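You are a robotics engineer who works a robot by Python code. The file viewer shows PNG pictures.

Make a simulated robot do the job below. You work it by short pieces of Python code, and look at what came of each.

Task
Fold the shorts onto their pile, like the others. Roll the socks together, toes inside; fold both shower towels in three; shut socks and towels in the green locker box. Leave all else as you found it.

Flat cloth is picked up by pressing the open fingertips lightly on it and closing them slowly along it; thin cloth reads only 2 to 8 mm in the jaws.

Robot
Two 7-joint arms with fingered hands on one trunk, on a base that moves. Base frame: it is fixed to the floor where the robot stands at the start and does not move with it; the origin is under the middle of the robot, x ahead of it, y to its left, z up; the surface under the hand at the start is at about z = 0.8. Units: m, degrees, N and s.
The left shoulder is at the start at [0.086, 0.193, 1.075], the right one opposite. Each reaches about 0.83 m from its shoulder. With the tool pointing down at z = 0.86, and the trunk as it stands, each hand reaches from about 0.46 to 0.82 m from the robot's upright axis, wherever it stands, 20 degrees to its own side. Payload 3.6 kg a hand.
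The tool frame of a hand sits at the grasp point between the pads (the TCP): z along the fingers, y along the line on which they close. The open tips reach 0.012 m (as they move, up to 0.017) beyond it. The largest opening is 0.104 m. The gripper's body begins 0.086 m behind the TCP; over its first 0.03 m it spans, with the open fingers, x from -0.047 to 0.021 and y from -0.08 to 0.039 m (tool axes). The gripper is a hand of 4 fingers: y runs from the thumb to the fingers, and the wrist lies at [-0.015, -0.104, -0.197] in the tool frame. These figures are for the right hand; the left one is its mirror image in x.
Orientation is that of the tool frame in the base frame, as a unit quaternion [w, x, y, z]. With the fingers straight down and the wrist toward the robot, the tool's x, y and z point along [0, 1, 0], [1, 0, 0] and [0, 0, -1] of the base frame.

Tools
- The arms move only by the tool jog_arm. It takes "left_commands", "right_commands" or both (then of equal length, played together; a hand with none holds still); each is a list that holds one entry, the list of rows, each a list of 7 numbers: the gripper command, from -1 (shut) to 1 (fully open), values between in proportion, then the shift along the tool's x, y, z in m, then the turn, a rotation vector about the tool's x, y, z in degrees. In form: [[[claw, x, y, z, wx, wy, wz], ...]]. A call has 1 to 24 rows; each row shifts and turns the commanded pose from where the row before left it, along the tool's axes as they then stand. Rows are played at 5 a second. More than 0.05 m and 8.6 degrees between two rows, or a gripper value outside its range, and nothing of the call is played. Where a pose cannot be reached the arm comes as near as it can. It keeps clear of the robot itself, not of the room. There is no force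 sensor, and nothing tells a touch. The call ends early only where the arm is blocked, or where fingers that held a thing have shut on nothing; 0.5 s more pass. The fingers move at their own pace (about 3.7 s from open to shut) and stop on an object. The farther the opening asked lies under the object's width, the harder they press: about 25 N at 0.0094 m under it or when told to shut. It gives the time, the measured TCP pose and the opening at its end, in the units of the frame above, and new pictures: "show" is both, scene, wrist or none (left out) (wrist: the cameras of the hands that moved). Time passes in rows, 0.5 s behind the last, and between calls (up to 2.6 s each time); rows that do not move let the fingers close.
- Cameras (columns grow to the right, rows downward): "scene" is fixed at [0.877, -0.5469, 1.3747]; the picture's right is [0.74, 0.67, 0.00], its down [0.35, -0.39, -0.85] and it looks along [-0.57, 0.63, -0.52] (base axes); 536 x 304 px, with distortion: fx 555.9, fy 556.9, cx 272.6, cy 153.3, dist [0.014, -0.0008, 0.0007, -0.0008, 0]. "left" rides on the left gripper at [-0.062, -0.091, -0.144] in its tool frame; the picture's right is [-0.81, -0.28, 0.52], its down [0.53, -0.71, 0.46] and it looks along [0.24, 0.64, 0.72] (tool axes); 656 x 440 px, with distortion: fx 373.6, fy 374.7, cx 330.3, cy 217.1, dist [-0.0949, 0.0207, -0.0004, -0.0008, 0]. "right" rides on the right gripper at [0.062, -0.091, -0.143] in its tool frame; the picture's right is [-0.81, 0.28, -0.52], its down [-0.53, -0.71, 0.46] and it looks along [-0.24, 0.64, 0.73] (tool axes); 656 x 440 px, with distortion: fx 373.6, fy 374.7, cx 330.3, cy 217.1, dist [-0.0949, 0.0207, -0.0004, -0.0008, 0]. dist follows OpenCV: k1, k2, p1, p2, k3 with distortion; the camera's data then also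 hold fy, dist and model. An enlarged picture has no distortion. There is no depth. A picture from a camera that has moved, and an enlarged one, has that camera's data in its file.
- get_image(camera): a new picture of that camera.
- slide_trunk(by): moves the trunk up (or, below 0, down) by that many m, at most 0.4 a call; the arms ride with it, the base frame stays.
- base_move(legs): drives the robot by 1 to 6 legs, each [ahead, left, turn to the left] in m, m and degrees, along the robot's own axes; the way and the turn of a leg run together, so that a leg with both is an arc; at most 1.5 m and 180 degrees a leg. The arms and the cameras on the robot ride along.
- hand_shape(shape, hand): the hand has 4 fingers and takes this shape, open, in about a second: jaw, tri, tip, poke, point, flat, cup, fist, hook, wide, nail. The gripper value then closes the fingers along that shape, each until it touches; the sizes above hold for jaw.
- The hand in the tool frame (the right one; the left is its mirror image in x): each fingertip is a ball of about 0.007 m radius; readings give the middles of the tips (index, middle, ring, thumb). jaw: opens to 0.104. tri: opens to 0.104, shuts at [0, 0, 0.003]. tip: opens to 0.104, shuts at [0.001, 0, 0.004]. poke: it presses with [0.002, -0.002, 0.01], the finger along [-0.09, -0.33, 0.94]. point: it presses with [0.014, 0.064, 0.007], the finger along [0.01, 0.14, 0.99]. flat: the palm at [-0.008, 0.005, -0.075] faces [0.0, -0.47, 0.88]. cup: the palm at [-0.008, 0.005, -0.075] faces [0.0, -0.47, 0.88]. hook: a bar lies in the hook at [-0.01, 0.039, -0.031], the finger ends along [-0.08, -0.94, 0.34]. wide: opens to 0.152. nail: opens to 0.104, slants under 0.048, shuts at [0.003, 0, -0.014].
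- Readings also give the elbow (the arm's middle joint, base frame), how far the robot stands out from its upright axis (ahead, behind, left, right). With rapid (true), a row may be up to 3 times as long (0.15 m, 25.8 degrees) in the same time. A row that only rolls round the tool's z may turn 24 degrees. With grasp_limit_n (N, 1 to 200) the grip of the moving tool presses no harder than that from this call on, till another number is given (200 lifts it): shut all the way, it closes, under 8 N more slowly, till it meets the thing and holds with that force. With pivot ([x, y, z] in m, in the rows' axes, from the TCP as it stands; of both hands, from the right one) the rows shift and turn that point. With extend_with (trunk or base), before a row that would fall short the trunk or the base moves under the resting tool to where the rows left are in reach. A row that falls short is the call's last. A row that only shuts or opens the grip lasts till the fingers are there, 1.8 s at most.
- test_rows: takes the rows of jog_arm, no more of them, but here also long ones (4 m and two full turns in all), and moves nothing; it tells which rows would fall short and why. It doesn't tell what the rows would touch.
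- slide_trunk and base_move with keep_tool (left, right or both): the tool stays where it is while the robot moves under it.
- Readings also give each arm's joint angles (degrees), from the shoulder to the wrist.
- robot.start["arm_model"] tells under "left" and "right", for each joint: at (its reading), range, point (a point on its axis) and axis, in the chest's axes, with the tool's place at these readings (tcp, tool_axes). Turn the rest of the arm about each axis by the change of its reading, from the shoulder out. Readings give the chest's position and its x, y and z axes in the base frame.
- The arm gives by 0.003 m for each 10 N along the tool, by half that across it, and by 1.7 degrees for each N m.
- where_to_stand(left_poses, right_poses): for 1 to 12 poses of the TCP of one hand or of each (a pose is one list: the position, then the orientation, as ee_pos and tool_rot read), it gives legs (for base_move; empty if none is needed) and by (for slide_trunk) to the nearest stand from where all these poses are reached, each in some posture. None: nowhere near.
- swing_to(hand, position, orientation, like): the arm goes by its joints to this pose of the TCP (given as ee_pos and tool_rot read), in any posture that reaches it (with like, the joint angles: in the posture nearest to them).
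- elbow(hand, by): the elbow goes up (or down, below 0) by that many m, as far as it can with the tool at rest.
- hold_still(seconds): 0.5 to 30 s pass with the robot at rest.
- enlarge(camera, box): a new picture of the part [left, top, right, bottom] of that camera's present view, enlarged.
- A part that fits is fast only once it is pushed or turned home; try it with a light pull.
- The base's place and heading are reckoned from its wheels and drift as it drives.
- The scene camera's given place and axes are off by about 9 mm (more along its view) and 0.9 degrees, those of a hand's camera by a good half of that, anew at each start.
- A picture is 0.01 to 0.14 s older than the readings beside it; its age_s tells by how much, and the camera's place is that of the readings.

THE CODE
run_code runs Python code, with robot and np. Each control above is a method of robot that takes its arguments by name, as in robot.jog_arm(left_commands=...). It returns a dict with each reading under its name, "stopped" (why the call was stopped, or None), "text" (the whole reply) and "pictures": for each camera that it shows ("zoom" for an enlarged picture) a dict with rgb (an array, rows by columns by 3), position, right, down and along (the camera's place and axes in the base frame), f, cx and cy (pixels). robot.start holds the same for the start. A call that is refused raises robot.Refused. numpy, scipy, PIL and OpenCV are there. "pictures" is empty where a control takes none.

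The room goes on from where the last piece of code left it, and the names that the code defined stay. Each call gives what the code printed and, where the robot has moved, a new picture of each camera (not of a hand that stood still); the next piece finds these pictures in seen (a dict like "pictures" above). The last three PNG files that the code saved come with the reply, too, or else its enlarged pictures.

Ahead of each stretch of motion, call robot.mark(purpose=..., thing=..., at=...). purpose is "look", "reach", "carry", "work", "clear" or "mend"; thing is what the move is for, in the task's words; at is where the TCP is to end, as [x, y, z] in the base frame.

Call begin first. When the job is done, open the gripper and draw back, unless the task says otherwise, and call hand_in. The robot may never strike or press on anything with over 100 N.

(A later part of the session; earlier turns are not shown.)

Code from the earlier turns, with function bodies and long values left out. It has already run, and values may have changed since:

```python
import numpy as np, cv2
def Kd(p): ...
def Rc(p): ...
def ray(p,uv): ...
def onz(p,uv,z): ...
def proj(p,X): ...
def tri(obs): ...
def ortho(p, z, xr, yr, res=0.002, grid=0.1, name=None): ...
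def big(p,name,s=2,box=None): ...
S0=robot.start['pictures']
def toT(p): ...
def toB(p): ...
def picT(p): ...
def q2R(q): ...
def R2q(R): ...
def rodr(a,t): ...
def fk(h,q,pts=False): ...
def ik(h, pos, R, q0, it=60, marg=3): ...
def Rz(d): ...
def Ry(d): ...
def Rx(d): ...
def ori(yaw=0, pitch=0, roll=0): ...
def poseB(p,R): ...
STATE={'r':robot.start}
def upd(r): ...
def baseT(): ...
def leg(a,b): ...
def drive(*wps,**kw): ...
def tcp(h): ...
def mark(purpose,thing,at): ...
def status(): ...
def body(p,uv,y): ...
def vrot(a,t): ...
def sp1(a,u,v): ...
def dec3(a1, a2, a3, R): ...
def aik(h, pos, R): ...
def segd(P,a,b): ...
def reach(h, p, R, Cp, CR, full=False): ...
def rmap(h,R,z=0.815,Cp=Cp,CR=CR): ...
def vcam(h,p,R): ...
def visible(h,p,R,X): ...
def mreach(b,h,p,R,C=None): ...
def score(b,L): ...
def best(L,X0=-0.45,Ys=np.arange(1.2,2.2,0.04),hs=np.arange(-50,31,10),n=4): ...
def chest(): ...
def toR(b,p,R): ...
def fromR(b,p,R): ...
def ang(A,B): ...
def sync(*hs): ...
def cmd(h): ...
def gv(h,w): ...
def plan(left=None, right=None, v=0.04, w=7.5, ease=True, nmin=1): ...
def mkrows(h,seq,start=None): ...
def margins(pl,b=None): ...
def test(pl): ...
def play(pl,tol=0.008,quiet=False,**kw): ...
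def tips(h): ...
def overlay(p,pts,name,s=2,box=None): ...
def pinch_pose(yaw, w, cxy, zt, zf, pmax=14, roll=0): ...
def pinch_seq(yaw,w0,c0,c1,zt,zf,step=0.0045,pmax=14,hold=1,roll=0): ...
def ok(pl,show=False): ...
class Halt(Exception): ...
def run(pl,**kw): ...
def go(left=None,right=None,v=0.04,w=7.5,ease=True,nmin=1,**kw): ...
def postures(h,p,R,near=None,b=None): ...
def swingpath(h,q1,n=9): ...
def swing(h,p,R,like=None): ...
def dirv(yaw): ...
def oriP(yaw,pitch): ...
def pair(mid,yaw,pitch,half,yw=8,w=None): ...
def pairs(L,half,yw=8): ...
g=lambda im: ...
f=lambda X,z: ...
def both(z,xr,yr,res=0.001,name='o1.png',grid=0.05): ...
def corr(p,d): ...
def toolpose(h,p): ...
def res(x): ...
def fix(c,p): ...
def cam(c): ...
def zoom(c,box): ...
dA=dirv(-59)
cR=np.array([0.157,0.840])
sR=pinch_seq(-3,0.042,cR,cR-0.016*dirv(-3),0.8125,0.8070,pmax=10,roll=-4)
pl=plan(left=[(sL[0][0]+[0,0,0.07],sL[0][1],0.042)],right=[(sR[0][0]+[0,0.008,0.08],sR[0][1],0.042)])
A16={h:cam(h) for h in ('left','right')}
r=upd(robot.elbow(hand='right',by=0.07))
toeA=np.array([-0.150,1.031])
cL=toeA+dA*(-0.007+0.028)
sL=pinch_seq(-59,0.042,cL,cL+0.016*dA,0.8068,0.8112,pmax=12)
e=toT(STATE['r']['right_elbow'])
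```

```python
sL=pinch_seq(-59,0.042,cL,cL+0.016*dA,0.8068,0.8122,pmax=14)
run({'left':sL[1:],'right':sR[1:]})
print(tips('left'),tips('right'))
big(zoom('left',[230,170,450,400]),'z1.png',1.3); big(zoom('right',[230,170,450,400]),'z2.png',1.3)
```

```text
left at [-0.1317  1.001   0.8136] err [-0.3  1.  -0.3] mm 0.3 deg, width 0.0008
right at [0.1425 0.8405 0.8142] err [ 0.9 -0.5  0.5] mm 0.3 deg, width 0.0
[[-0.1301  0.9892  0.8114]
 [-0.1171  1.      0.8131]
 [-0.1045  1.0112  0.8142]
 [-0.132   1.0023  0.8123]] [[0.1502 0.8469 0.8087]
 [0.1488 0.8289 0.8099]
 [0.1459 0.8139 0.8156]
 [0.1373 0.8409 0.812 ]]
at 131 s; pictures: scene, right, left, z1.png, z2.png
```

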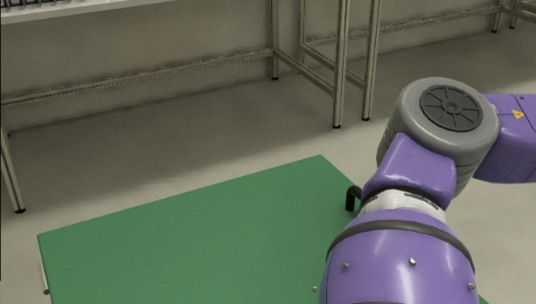

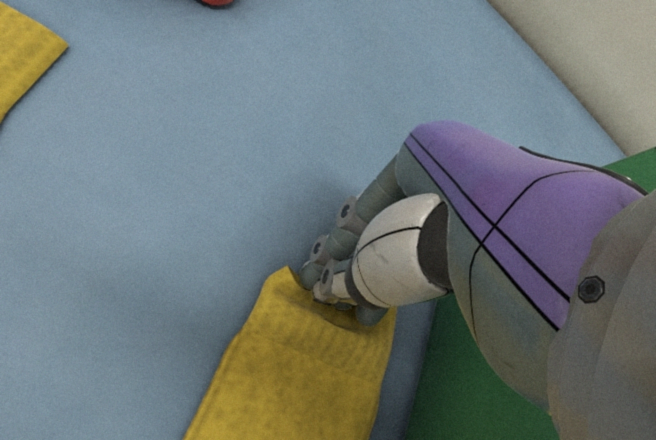

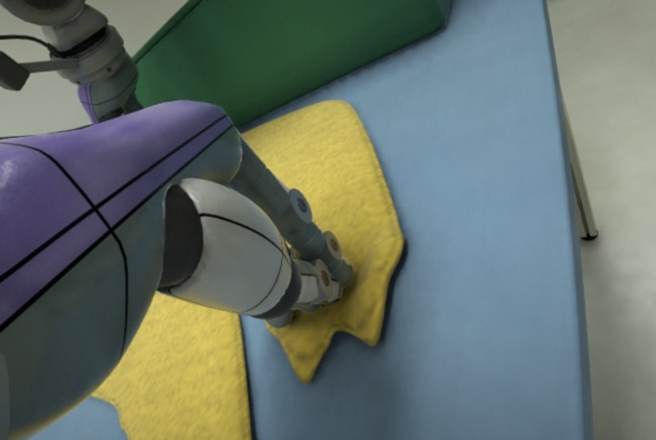

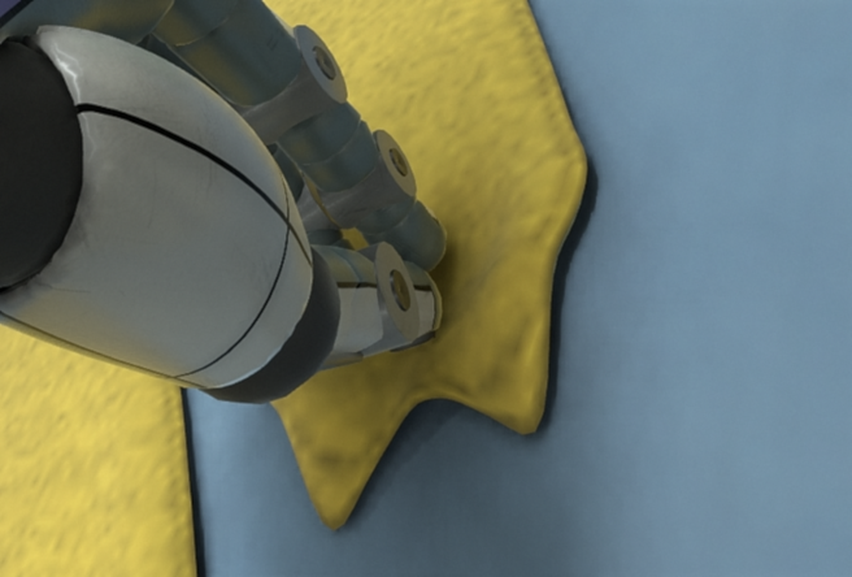

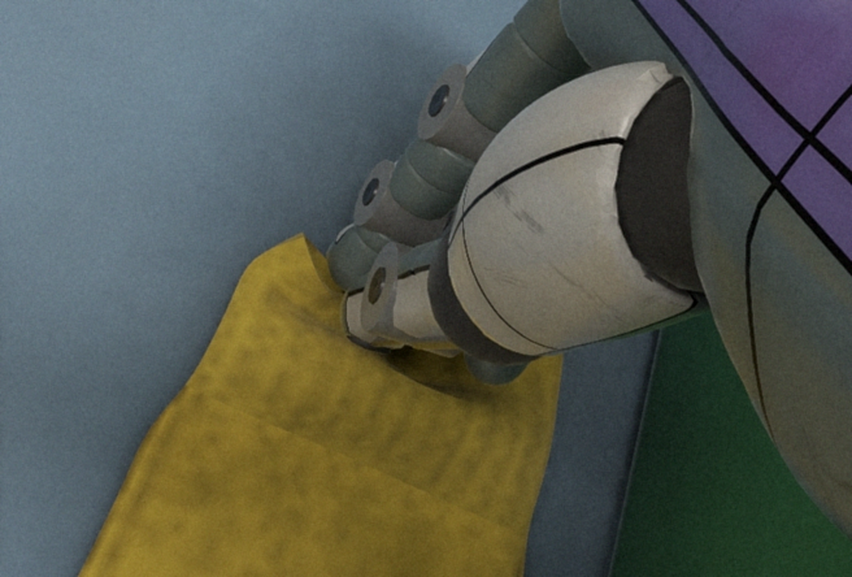

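```python
sync()
mark('mend','socks',[-0.13,1.0,0.84])
pL,RL=cmd('left'); pR,RR=cmd('right')
go(left=[(pL+[0,0,0.028],)],right=[(pR+[0,0,0.028],)],v=0.012)
big(zoom('left',[230,170,450,440]),'z1.png',1.3); big(zoom('right',[200,170,450,440]),'z2.png',1.3)
```

```text
STOPPED: stopped in row 1 (right hand): the held thing left the tool; the commanded pose is now the measured one
left at [-0.132   1.0006  0.8169] err [ -0.3  -0.4 -24.7] mm 0.0 deg, width 0.0
right at [0.1415 0.8409 0.8176] err [ -1.    0.4 -24.6] mm 0.1 deg, width 0.0
OFF PATH: time_s: 131.7
left_ee_pos: [0.9854, -0.2182, 0.8169]
left_tool_rot: [0.094, 0.767, -0.631, -0.075]
left_grip_width: 0.0
left_shape: jaw
left_fingertips: [[-0.0062, 0.005, 0.0048], [0.0103, 0.0007, 0.0038], [0.0275, -0.0001, 0.0008], [0.0016, 0.003, 0.0023]]
left_joint angles: [101.9, 42.0, -82.6, 119.6, 73.1, -40.6, -1.4]
left_elbow: [1.41, -0.117, 0.985]
right_ee_pos: [0.7418, -0.4206, 0.8176]
ri
Traceback (most recent call last):
  File "code73", line 5, in <module>
    go(left=[(pL+[0,0,0.028],)],right=[(pR+[0,0,0.028],)],v=0.012)
    ~~^^^^^^^^^^^^^^^^^^^^^^^^^^^^^^^^^^^^^^^^^^^^^^^^^^^^^^^^^^^^
Halt: off path
at 132 s; pictures: scene, right, left
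```

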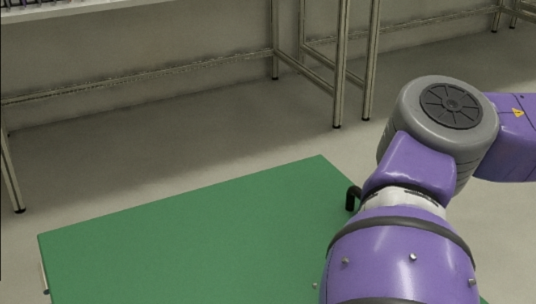

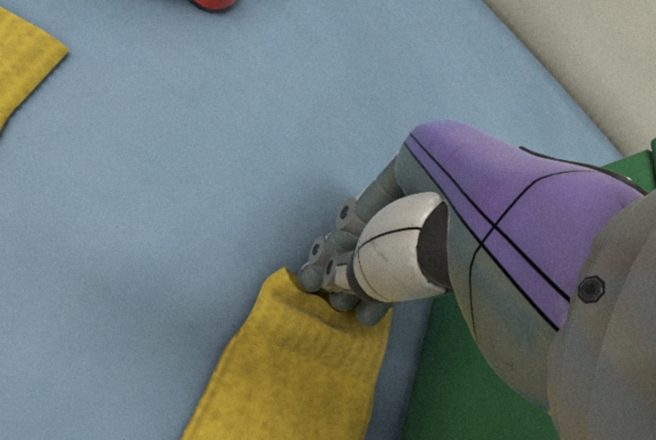

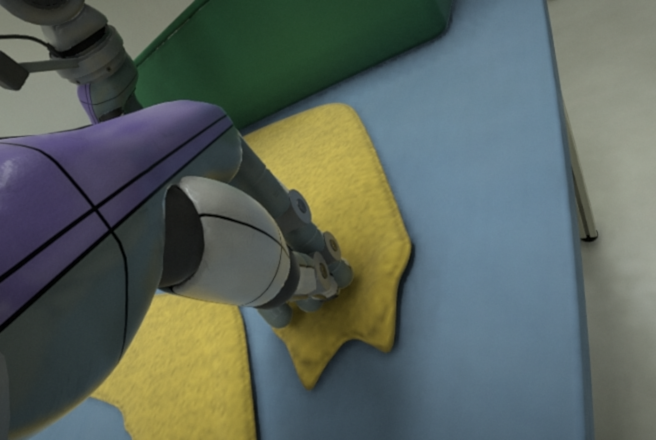

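```python
sync()
go(left=[([-0.130,0.998,0.835],ori(-59,8),0.008),([-0.122,0.985,0.85],ori(-59,1),0.068)],right=[([0.139,0.841,0.835],ori(-3,-4,-3),0.008),([0.122,0.841,0.85],ori(-3,1,-2),0.068)],v=0.02)
A17=both(0.807,(-0.25,0.25),(0.72,1.15),0.0007)
big(zoom('right',[160,170,450,440]),'z2.png',1.3)
```

```text
left at [-0.1221  0.9854  0.8501] err [-0.1  0.4  0.1] mm 0.1 deg, width 0.0679
right at [0.1222 0.8405 0.85  ] err [ 0.2 -0.5  0. ] mm 0.3 deg, width 0.0651
at 137 s; pictures: scene, right, left, o1.png, z2.png
```

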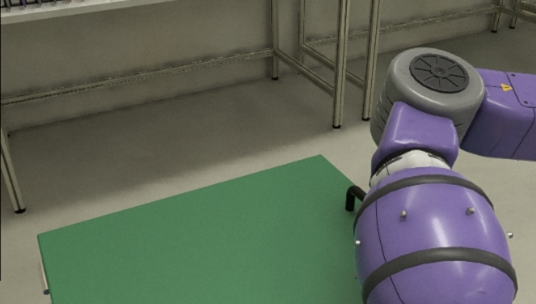

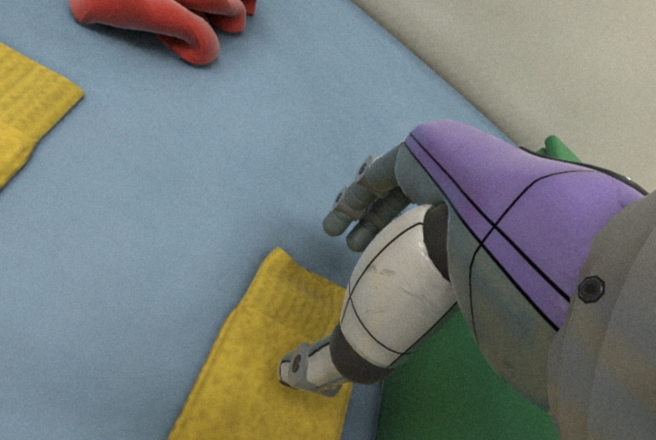

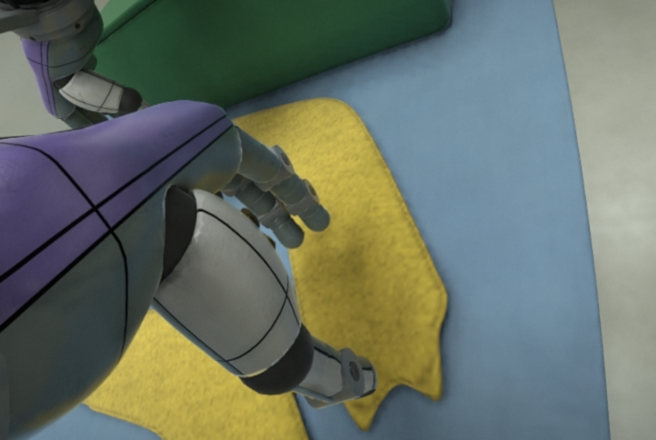

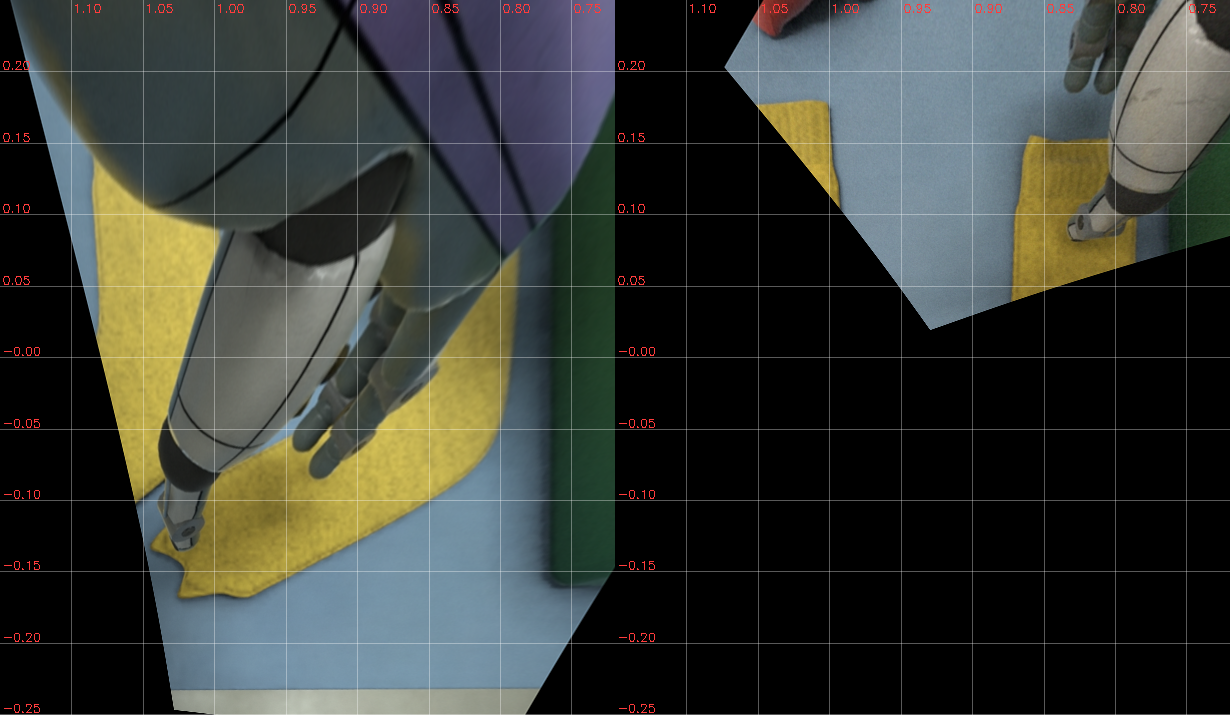

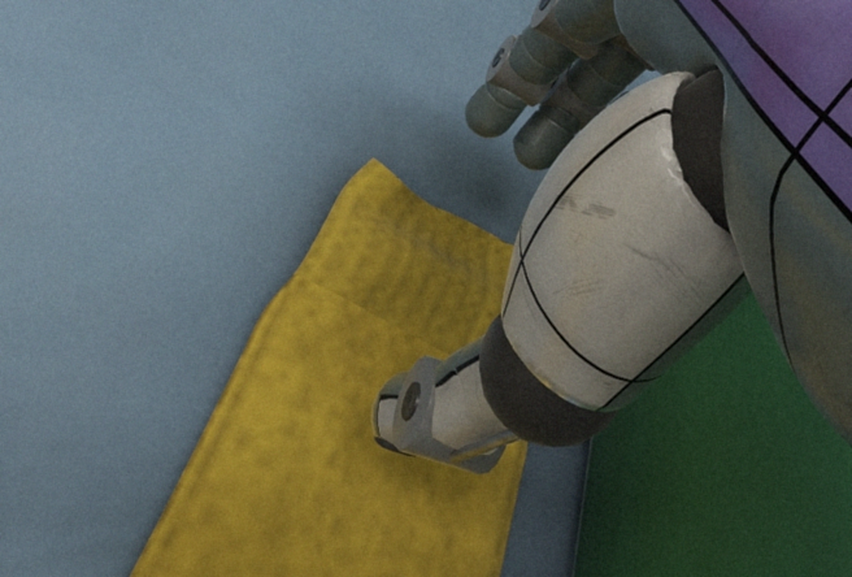

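```python
sync()
cL=np.array([-0.120,0.976]); cR=np.array([0.101,0.838])
sL=pinch_seq(-59,0.068,cL,cL+0.024*dA,0.8090,0.8102,step=0.0035,pmax=8)
sR=pinch_seq(-3,0.068,cR,cR-0.024*dirv(-3),0.8090,0.8097,step=0.0035,pmax=8,roll=-2)
go(left=[(sL[0][0]+[0,0,0.012],sL[0][1],0.068),sL[0]],right=[(sR[0][0]+[0,0,0.012],sR[0][1],0.068),sR[0]],v=[0.02,0.008])
print(tips('left'),tips('right'),toT(STATE['r']['right_elbow']))
run({'left':sL[1:],'right':sR[1:]})
print(tips('left'),tips('right'))
big(zoom('left',[230,170,450,440]),'z1.png',1.3); big(zoom('right',[200,170,450,440]),'z2.png',1.3)
```

```text
left at [-0.1202  0.9756  0.8138] err [-0.2 -0.5  0.6] mm 0.5 deg, width 0.069
right at [0.1004 0.8386 0.8137] err [-0.5  0.5  0.8] mm 0.4 deg, width 0.0675
[[-0.1034  0.937   0.8116]
 [-0.0902  0.9456  0.8111]
 [-0.0744  0.9541  0.8143]
 [-0.142   1.0118  0.8099]] [[0.1419 0.842  0.8105]
 [0.141  0.8245 0.8114]
 [0.1409 0.8079 0.8155]
 [0.0587 0.8404 0.8106]] [-0.1419  0.5975  1.105 ]
left at [-0.1081  0.9554  0.8133] err [-0.2 -0.4  0.1] mm 0.5 deg, width 0.007
right at [0.077  0.8404 0.8135] err [0.3 1.  0.6] mm 0.2 deg, width 0.007
[[-0.1089  0.9414  0.8105]
 [-0.0948  0.9547  0.8131]
 [-0.0803  0.9639  0.8142]
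 [-0.1114  0.9542  0.8131]] [[0.0908 0.8435 0.8107]
 [0.0867 0.8286 0.8116]
 [0.0826 0.8123 0.8147]
 [0.0753 0.8414 0.8135]]
at 144 s; pictures: scene, right, left, z1.png, z2.png
```

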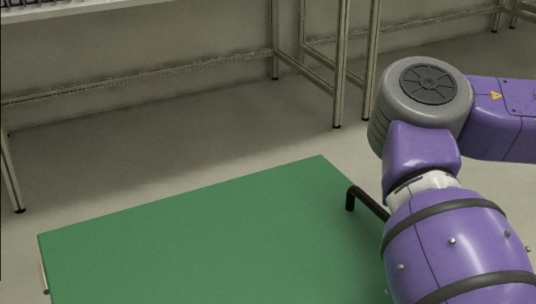

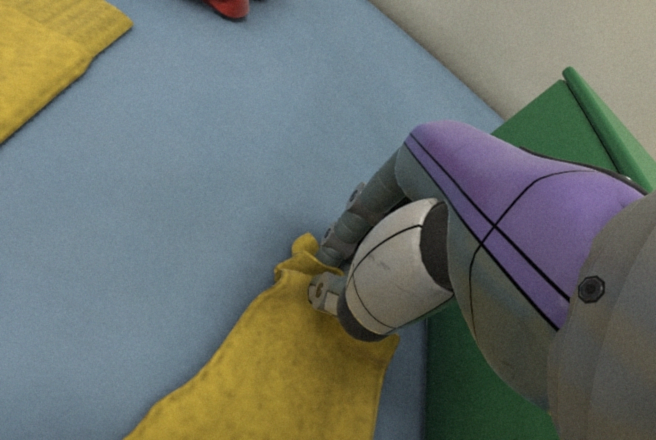

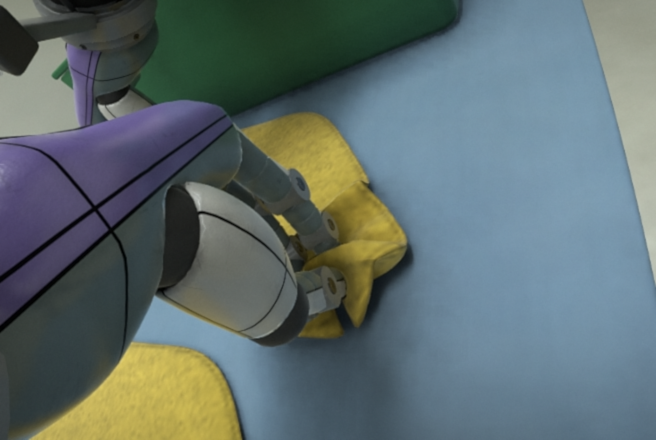

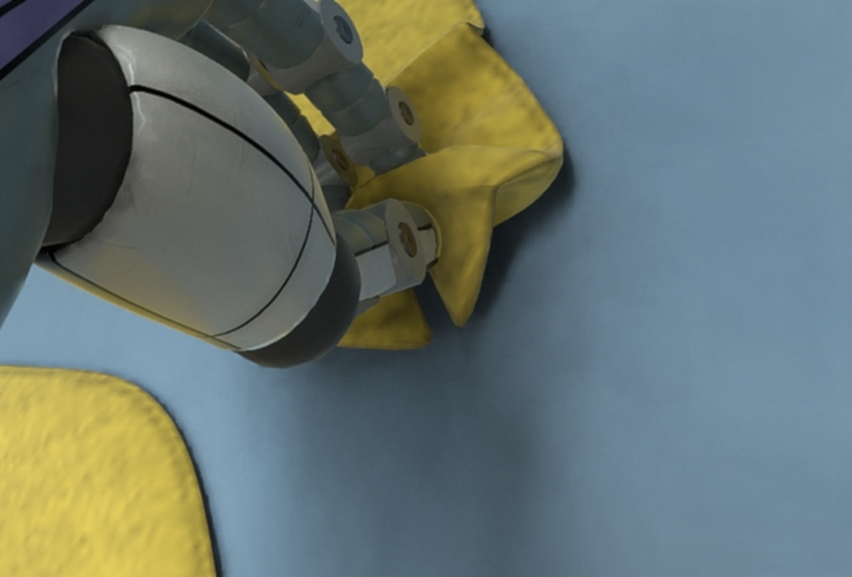

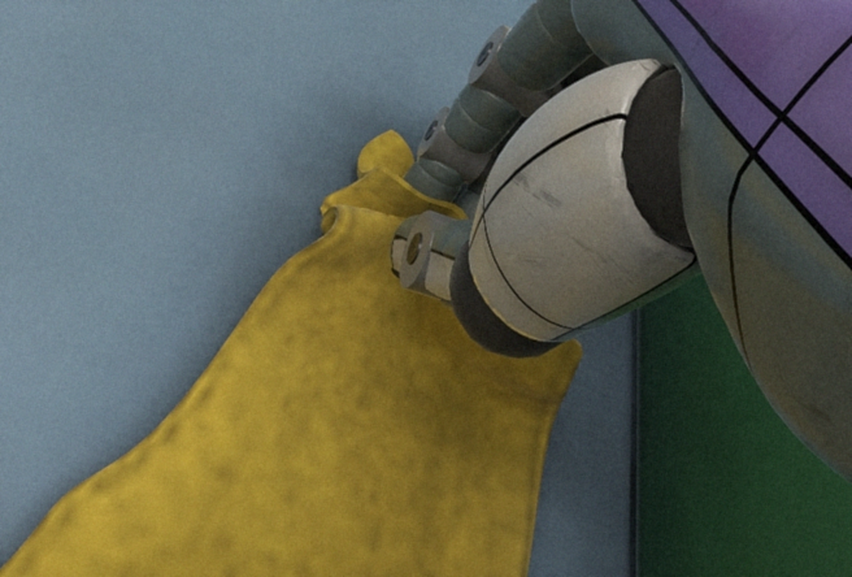

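```python
sync()
pL,RL=cmd('left'); pR,RR=cmd('right')
tL=np.array([-0.1055,1.129,0.826]); tR=np.array([0.076,1.046,0.826])
RL2=Rz(6.8)@RL; RR2=Rz(6.8)@ori(-3,0,0)
mark('carry','socks',tL)
go(left=[(pL+[0.001,0.015,0.06],RL),((pL+tL)/2+[0,-0.01,0.085],Rz(3)@RL),(tL+[0,-0.035,0.045],RL2),(tL,RL2)],
   right=[(pR+[-0.003,0.022,0.06],RR),((pR+tR)/2+[0,-0.01,0.085],Rz(3)@RR),(tR+[0,-0.035,0.045],RR2),(tR,RR2)],v=0.02)
A18=both(0.81,(-0.25,0.25),(0.9,1.3),0.0007)
```

```text
left at [-0.1058  1.1287  0.8259] err [-0.3 -0.3 -0.1] mm 0.2 deg, width 0.0008
right at [0.0752 1.0451 0.8262] err [-0.8 -0.9  0.2] mm 0.4 deg, width 0.0051
at 147 s; pictures: scene, right, left, o1.png
```

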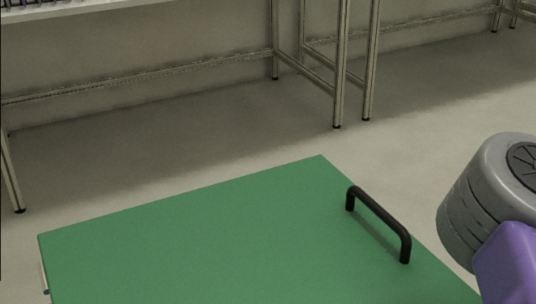

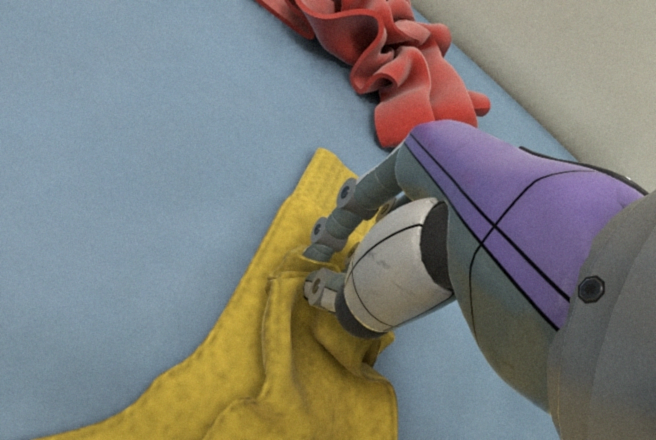

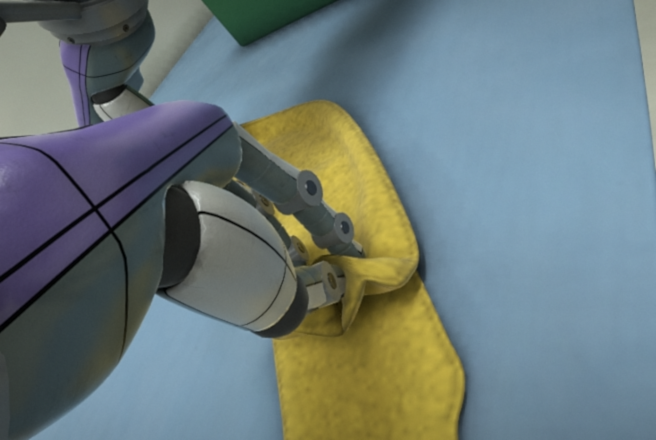

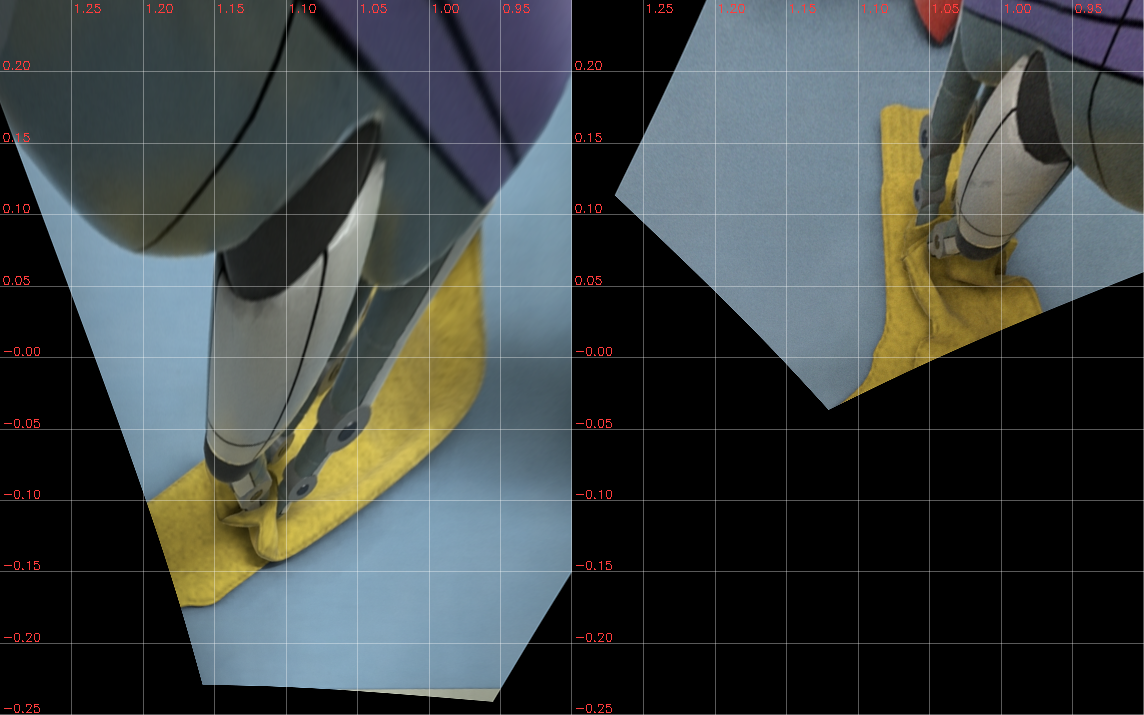

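```python
sync()
go(left=[([-0.117,1.153,0.828],)],right=[([0.096,1.061,0.828],)],v=0.01)
A18=both(0.81,(-0.25,0.25),(0.9,1.3),0.0007)
```

```text
left at [-0.1171  1.1534  0.8283] err [-0.1  0.4  0.3] mm 0.0 deg, width 0.0008
right at [0.0958 1.0615 0.8271] err [-0.2  0.5 -0.9] mm 0.2 deg, width 0.0051
at 149 s; pictures: scene, right, left, o1.png
```

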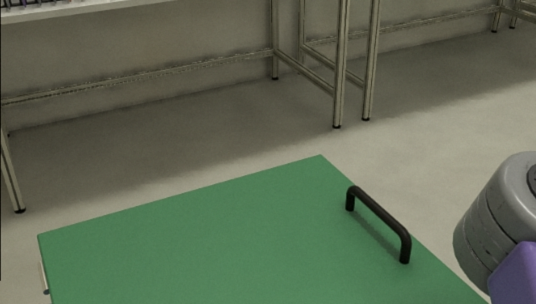

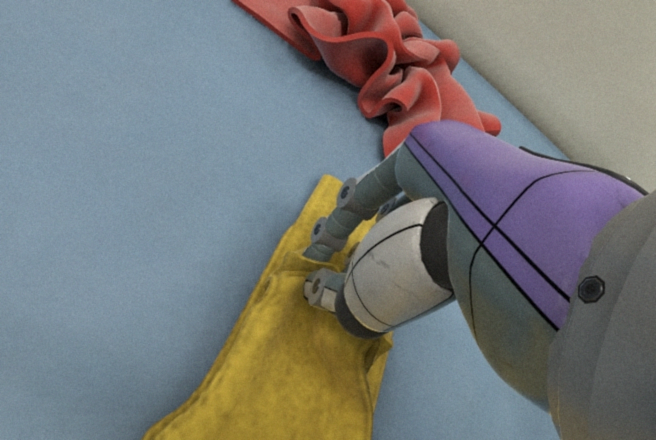

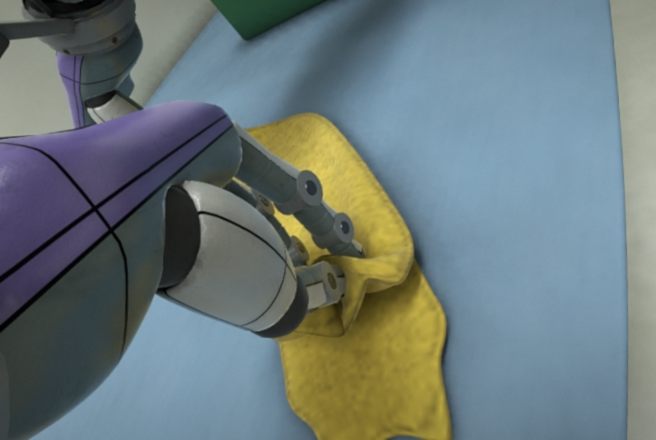

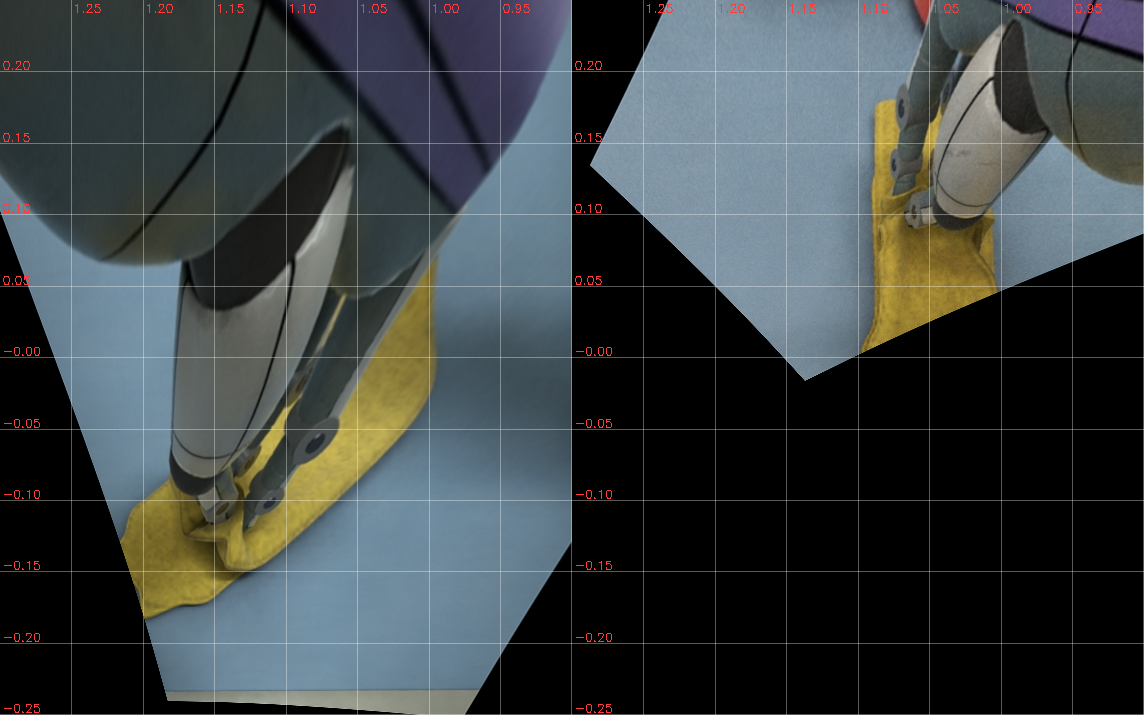

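```python
sync()
dB=dirv(-52); 
cL=np.array([-0.117,1.153]); cR=np.array([0.096,1.058])
uL=pinch_seq(-52,0.066,cL-0.028*dB,cL,0.8125,0.8140,step=0.0045,pmax=8,hold=0)[::-1]
uR=pinch_seq(3,0.066,cR+0.028*dirv(3),cR,0.8135,0.8135,step=0.0045,pmax=8,hold=0)[::-1]
mark('clear','socks',[-0.135,1.175,0.89])
go(left=[(uL[0][0],uL[0][1],0.0)],right=[(uR[0][0],uR[0][1],0.0)],v=0.008,quiet=True)
run({'left':uL[1:],'right':uR[1:]},quiet=True)
go(left=[(uL[-1][0]+[-0.005,0.006,0.07],ori(-52,5),0.066)],right=[(uR[-1][0]+[0.0,0,0.03],None,0.066)],v=0.03)
A19=both(0.81,(-0.25,0.25),(0.9,1.3),0.0007)
```

```text
left at [-0.1398  1.1811  0.8867] err [-0.5 -0.  -0.1] mm 0.5 deg, width 0.064
right at [0.1245 1.0591 0.8475] err [ 0.6 -0.3  0.4] mm 0.4 deg, width 0.0675
at 154 s; pictures: scene, right, left, o1.png
```

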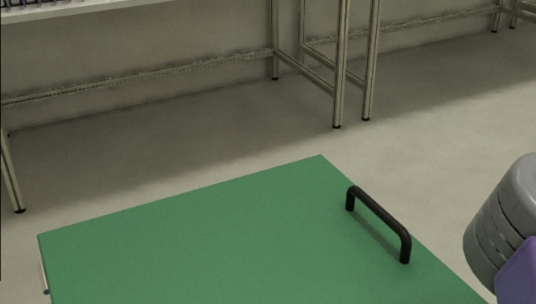

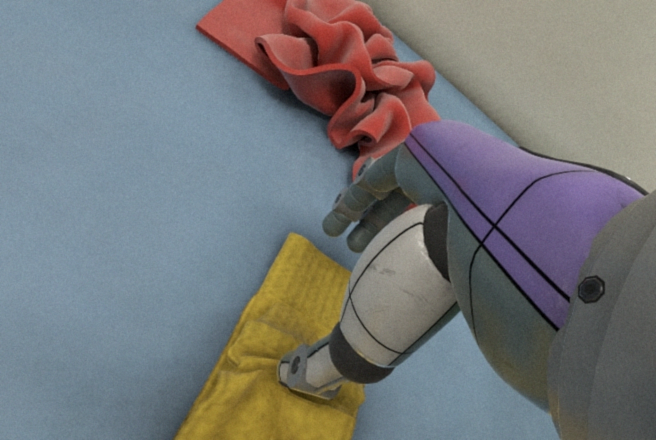

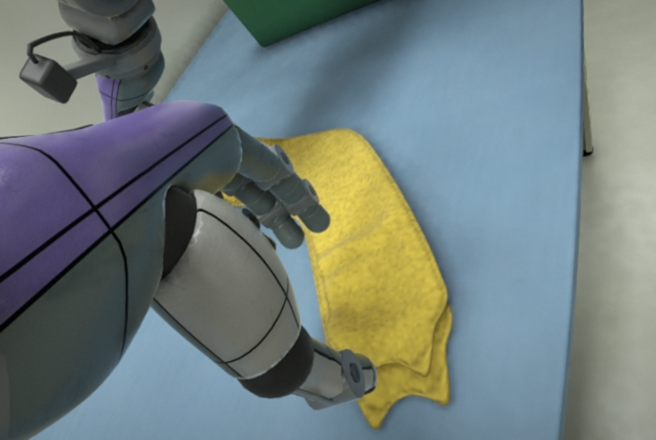

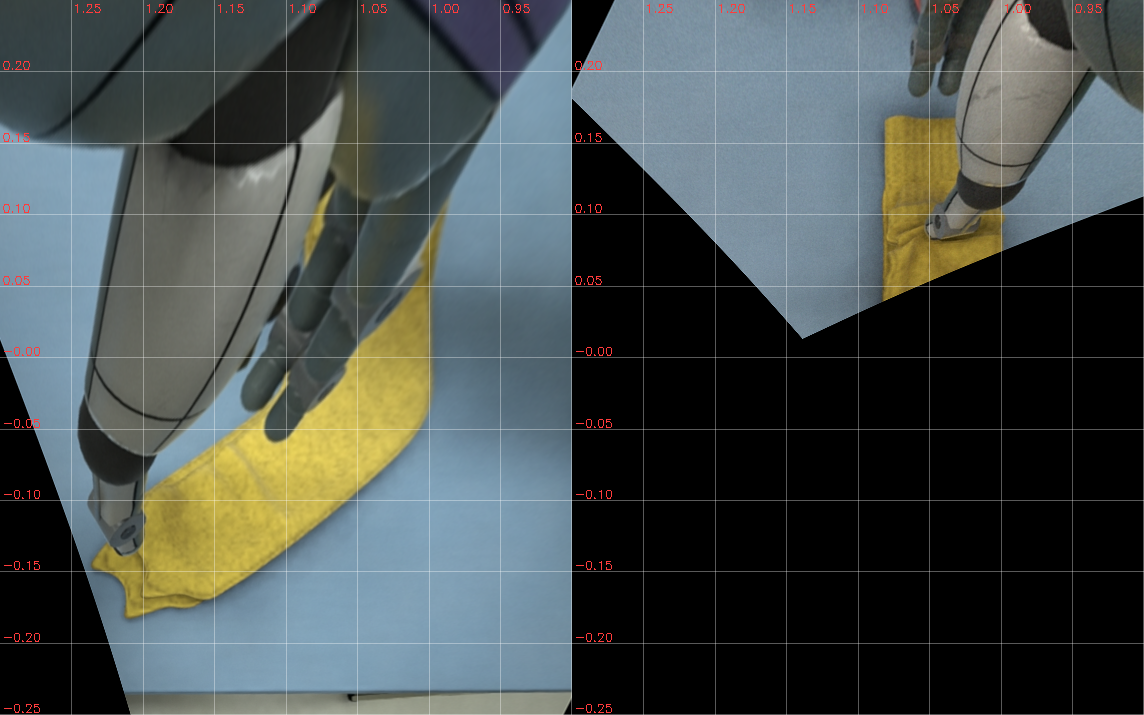

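```python
print('B spikes',onz(A19['left'],[(375,428),(449,404),(405,394)],0.806),'A spike',onz(A19['left'],[(428,372)],0.811))
print('outer edge',onz(A19['left'],[(447,292),(400,200),(360,137)],0.809),'inner',onz(A19['left'],[(325,330),(305,240)],0.809))
pts=[(-0.16,1.21,.81),(-0.11,1.14,.83),(-0.04,1.05,.83),(0.1,1.04,.84)]
for p,y in (((0.18,0.80,1.02),60),((0.16,0.82,1.0),75),((0.15,0.84,0.98),90)):
    print(p,y,visible('right',np.array(p),ori(y),pts),mreach(baseT(),'right',p,ori(y),chest()))
for s_,pt in ((0.05,3),(0.11,-50),(0.11,35),(0.2,-50),(0.2,35)):
    p=np.r_[np.array([-0.163,1.223])+s_*dB,0.825]; print(s_,pt,mreach(baseT(),'left',p,ori(-52,pt),chest()))
```

```text
B spikes [[-0.1439  1.2361  0.806 ]
 [-0.1818  1.2119  0.806 ]
 [-0.1563  1.2136  0.806 ]] A spike [[-0.1685  1.1992  0.811 ]]
outer edge [[-0.1682  1.1514  0.809 ]
 [-0.1177  1.0849  0.809 ]
 [-0.0567  1.014   0.809 ]] inner [[-0.0895  1.1899  0.809 ]
 [-0.0389  1.1224  0.809 ]]
(0.18, 0.8, 1.02) 60 [False, False, False, True] 33.93661081529457
(0.16, 0.82, 1.0) 75 [False, False, True, True] 33.420508621159
(0.15, 0.84, 0.98) 90 [False, False, True, True] 28.94332014163102
0.05 3 33.10295685036368
0.11 -50 30.982263388210413
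0.11 35 37.332494552856076
0.2 -50 17.319478004896666
0.2 35 43.690583531396044
at 154 s; pictures: none, as the robot has not moved
```

```python
for p,y in (((-0.02,0.76,1.03),60),((-0.02,0.76,1.03),75),((0.0,0.78,1.03),85)):
    print(p,y,visible('right',np.array(p),ori(y),pts),mreach(baseT(),'right',p,ori(y),chest()))
sync()
O=np.array([-0.163,1.224]); dB=dirv(-53); nB=np.array([-dB[1],dB[0]])
def F(s,l=0.0): return O+s*dB+l*nB
print([( (np.array(q)-O)@dB,(np.array(q)-O)@nB) for q in ((-0.1563,1.2136),(-0.1682,1.1514),(-0.0895,1.1899),(-0.1177,1.0849),(-0.0389,1.1224))])
sL=pinch_seq(-53,0.058,F(0.056,-0.006),F(0.076,-0.006),0.8095,0.8128,step=0.0035,pmax=10)
pl=plan(left=[(sL[0][0]+[0,0,0.045],sL[0][1],0.058),(sL[0][0]+[0,0,0.016],sL[0][1],0.058)],right=[([0.10,0.96,0.99],ori(35),0.066),([-0.01,0.77,1.04],ori(75),0.066)])
print(ok(pl,True))
```

```text
(-0.02, 0.76, 1.03) 60 [True, True, True, True] 35.06096133880601
(-0.02, 0.76, 1.03) 75 [True, True, True, True] 40.26890235388544
(0.0, 0.78, 1.03) 85 [True, True, True, False] 36.42636117130701
[(np.float64(0.012337969959610548), np.float64(-0.0009080183234644105)), (np.float64(0.05485149990904282), np.float64(-0.04784467533308462)), (np.float64(0.07146687509428826), np.float64(0.03817781769899117)), (np.float64(0.13835241999636624), np.float64(-0.04753428111530756)), (np.float64(0.1558266121939741), np.float64(0.037966260444620994))]
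left 12 rows, margins [29, 30, 30, 30, 31, 31, 31, 31, 31, 31, 31, 32]
right 12 rows, margins [42, 41, 40, 40, 39, 39, 39, 38, 36, 33, 38, 39]
True
at 154 s; pictures: scene
```

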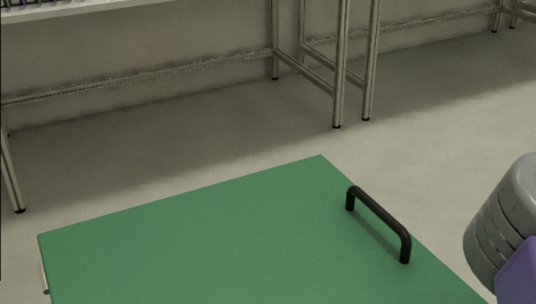

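```python
mark('reach','socks',sL[-1][0])
go(left=[(sL[0][0]+[0,0,0.045],sL[0][1],0.058),(sL[0][0]+[0,0,0.016],sL[0][1],0.058)],right=[([0.10,0.96,0.99],ori(35),0.066),([-0.02,0.765,1.04],ori(68),0.066)])
go(left=[sL[0]],v=0.008); print(tips('left'))
run({'left':sL[1:]}); print(tips('left'))
def zat(c,X,half,name,s=1.2):
    p=cam(c); u=proj(p,np.array(X,float)); H,W=p['rgb'].shape[:2]
    hw=half*1.3; x0=np.clip(u[0]-hw,0,W-2*hw); y0=np.clip(u[1]-half,0,H-2*half)
    z=zoom(c,[x0,y0,x0+2*hw,y0+2*half]); 
    if name: big(z,name,s)
    return z
big(zoom('left',[230,170,480,420]),'z1.png',1.3); z=zat('right',sL[-1][0],55,'z2.png',1.3)
```

```text
left at [-0.1342  1.1758  0.8304] err [-0.  -0.  -0.3] mm 0.2 deg, width 0.0585
right at [-0.0185  0.7639  1.0393] err [ 1.5 -1.1 -0.7] mm 0.4 deg, width 0.0675
left at [-0.1336  1.175   0.8149] err [ 0.6 -0.9  0.2] mm 0.2 deg, width 0.0581
[[-0.1158  1.1422  0.8129]
 [-0.1039  1.1526  0.813 ]
 [-0.089   1.1617  0.8171]
 [-0.1563  1.2048  0.8093]]
left at [-0.1221  1.1591  0.8156] err [ 0.3 -1.1  0.4] mm 0.1 deg, width 0.007
[[-0.1218  1.1424  0.8138]
 [-0.106   1.157   0.8144]
 [-0.0957  1.1699  0.8169]
 [-0.1257  1.159   0.815 ]]
at 163 s; pictures: scene, right, left, z1.png, z2.png
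```

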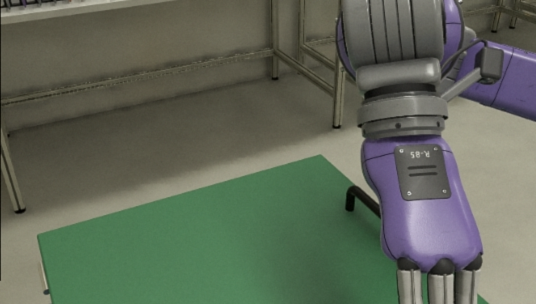

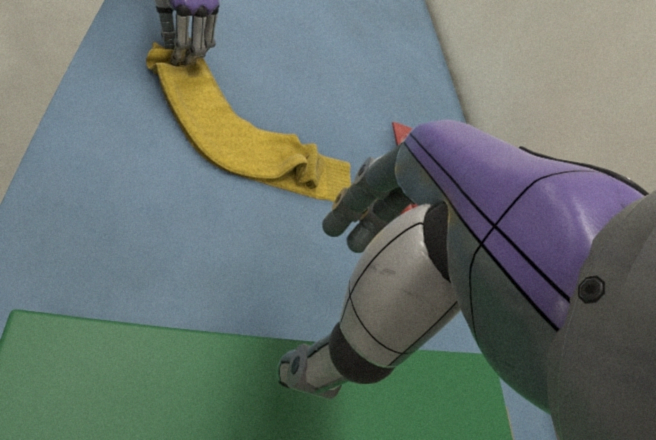

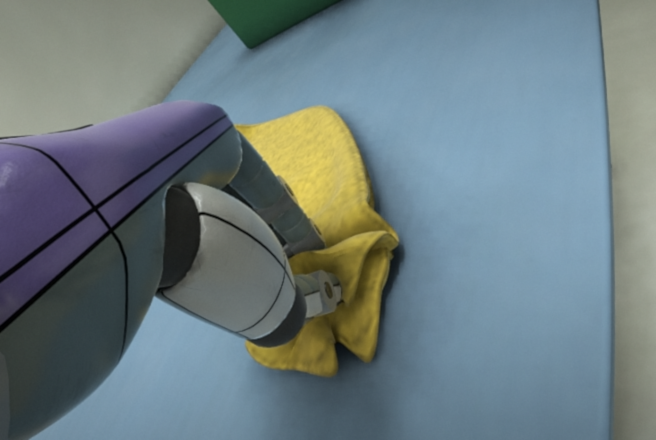

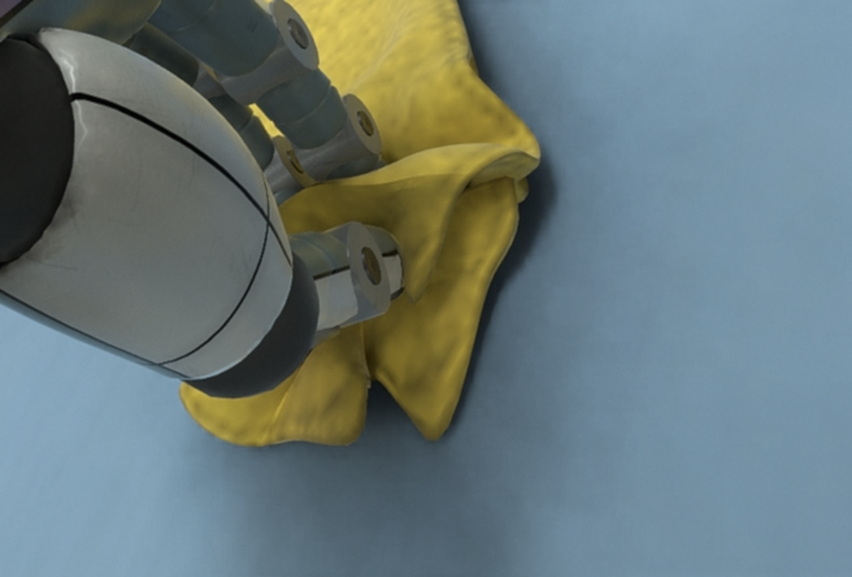

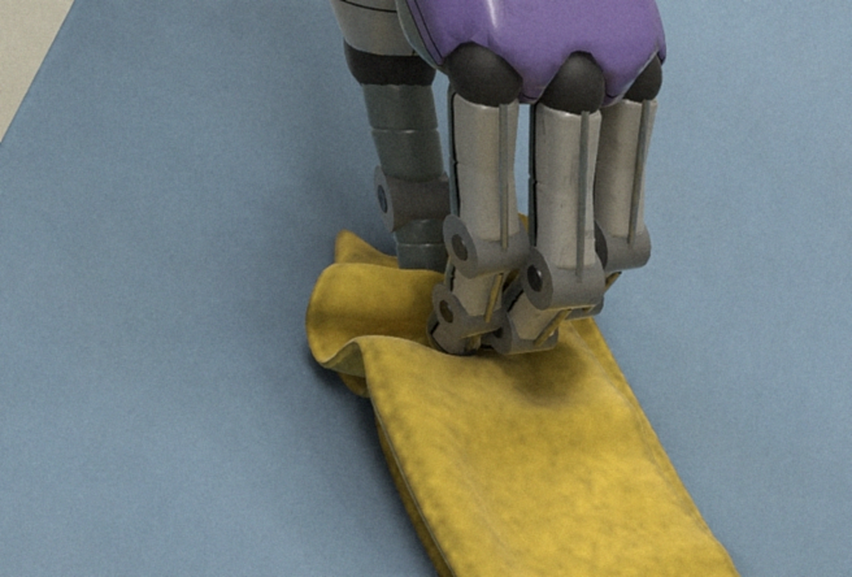

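```python
z=zat('right',[0.11,1.04,0.81],45,'z2.png',1.5)
A20=both(0.81,(-0.25,0.25),(0.9,1.3),0.0007)
```

```text
at 163 s; pictures: z2.png, o1.png
```

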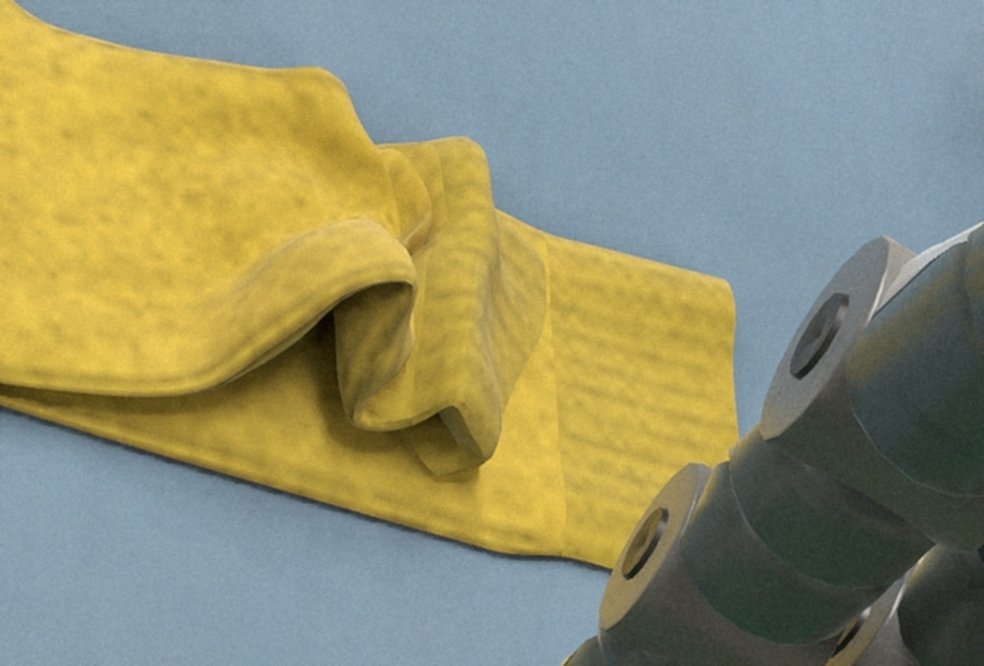

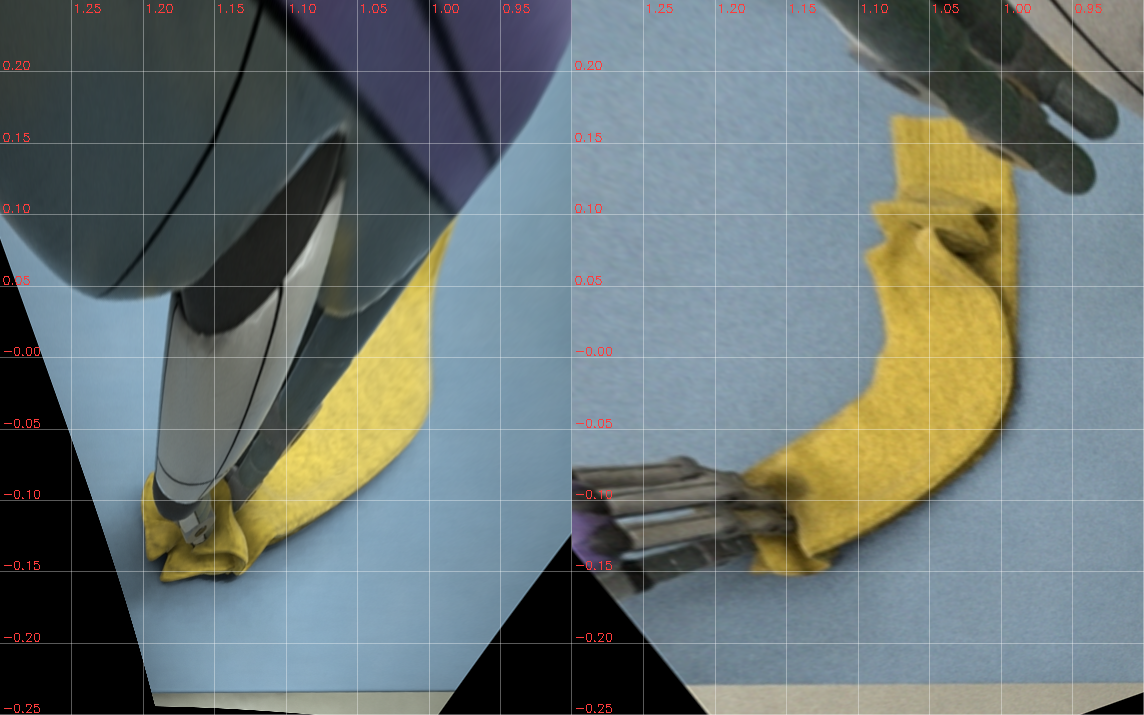

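```python
sync('right')
mark('mend','socks',[0.108,1.048,0.825])
go(right=[([0.06,0.95,0.98],ori(30),0.045),([0.104,1.046,0.885],ori(3,0),0.036)])
z=zat('right',[0.10,1.045,0.82],85,'z2.png',1.5)
A21=both(0.82,(-0.05,0.25),(0.95,1.15),0.0004,grid=0.025)
```

```text
right at [0.104  1.0464 0.8837] err [-0.   0.4 -1.3] mm 0.4 deg, width 0.0367
at 165 s; pictures: scene, right, z2.png, o1.png
```

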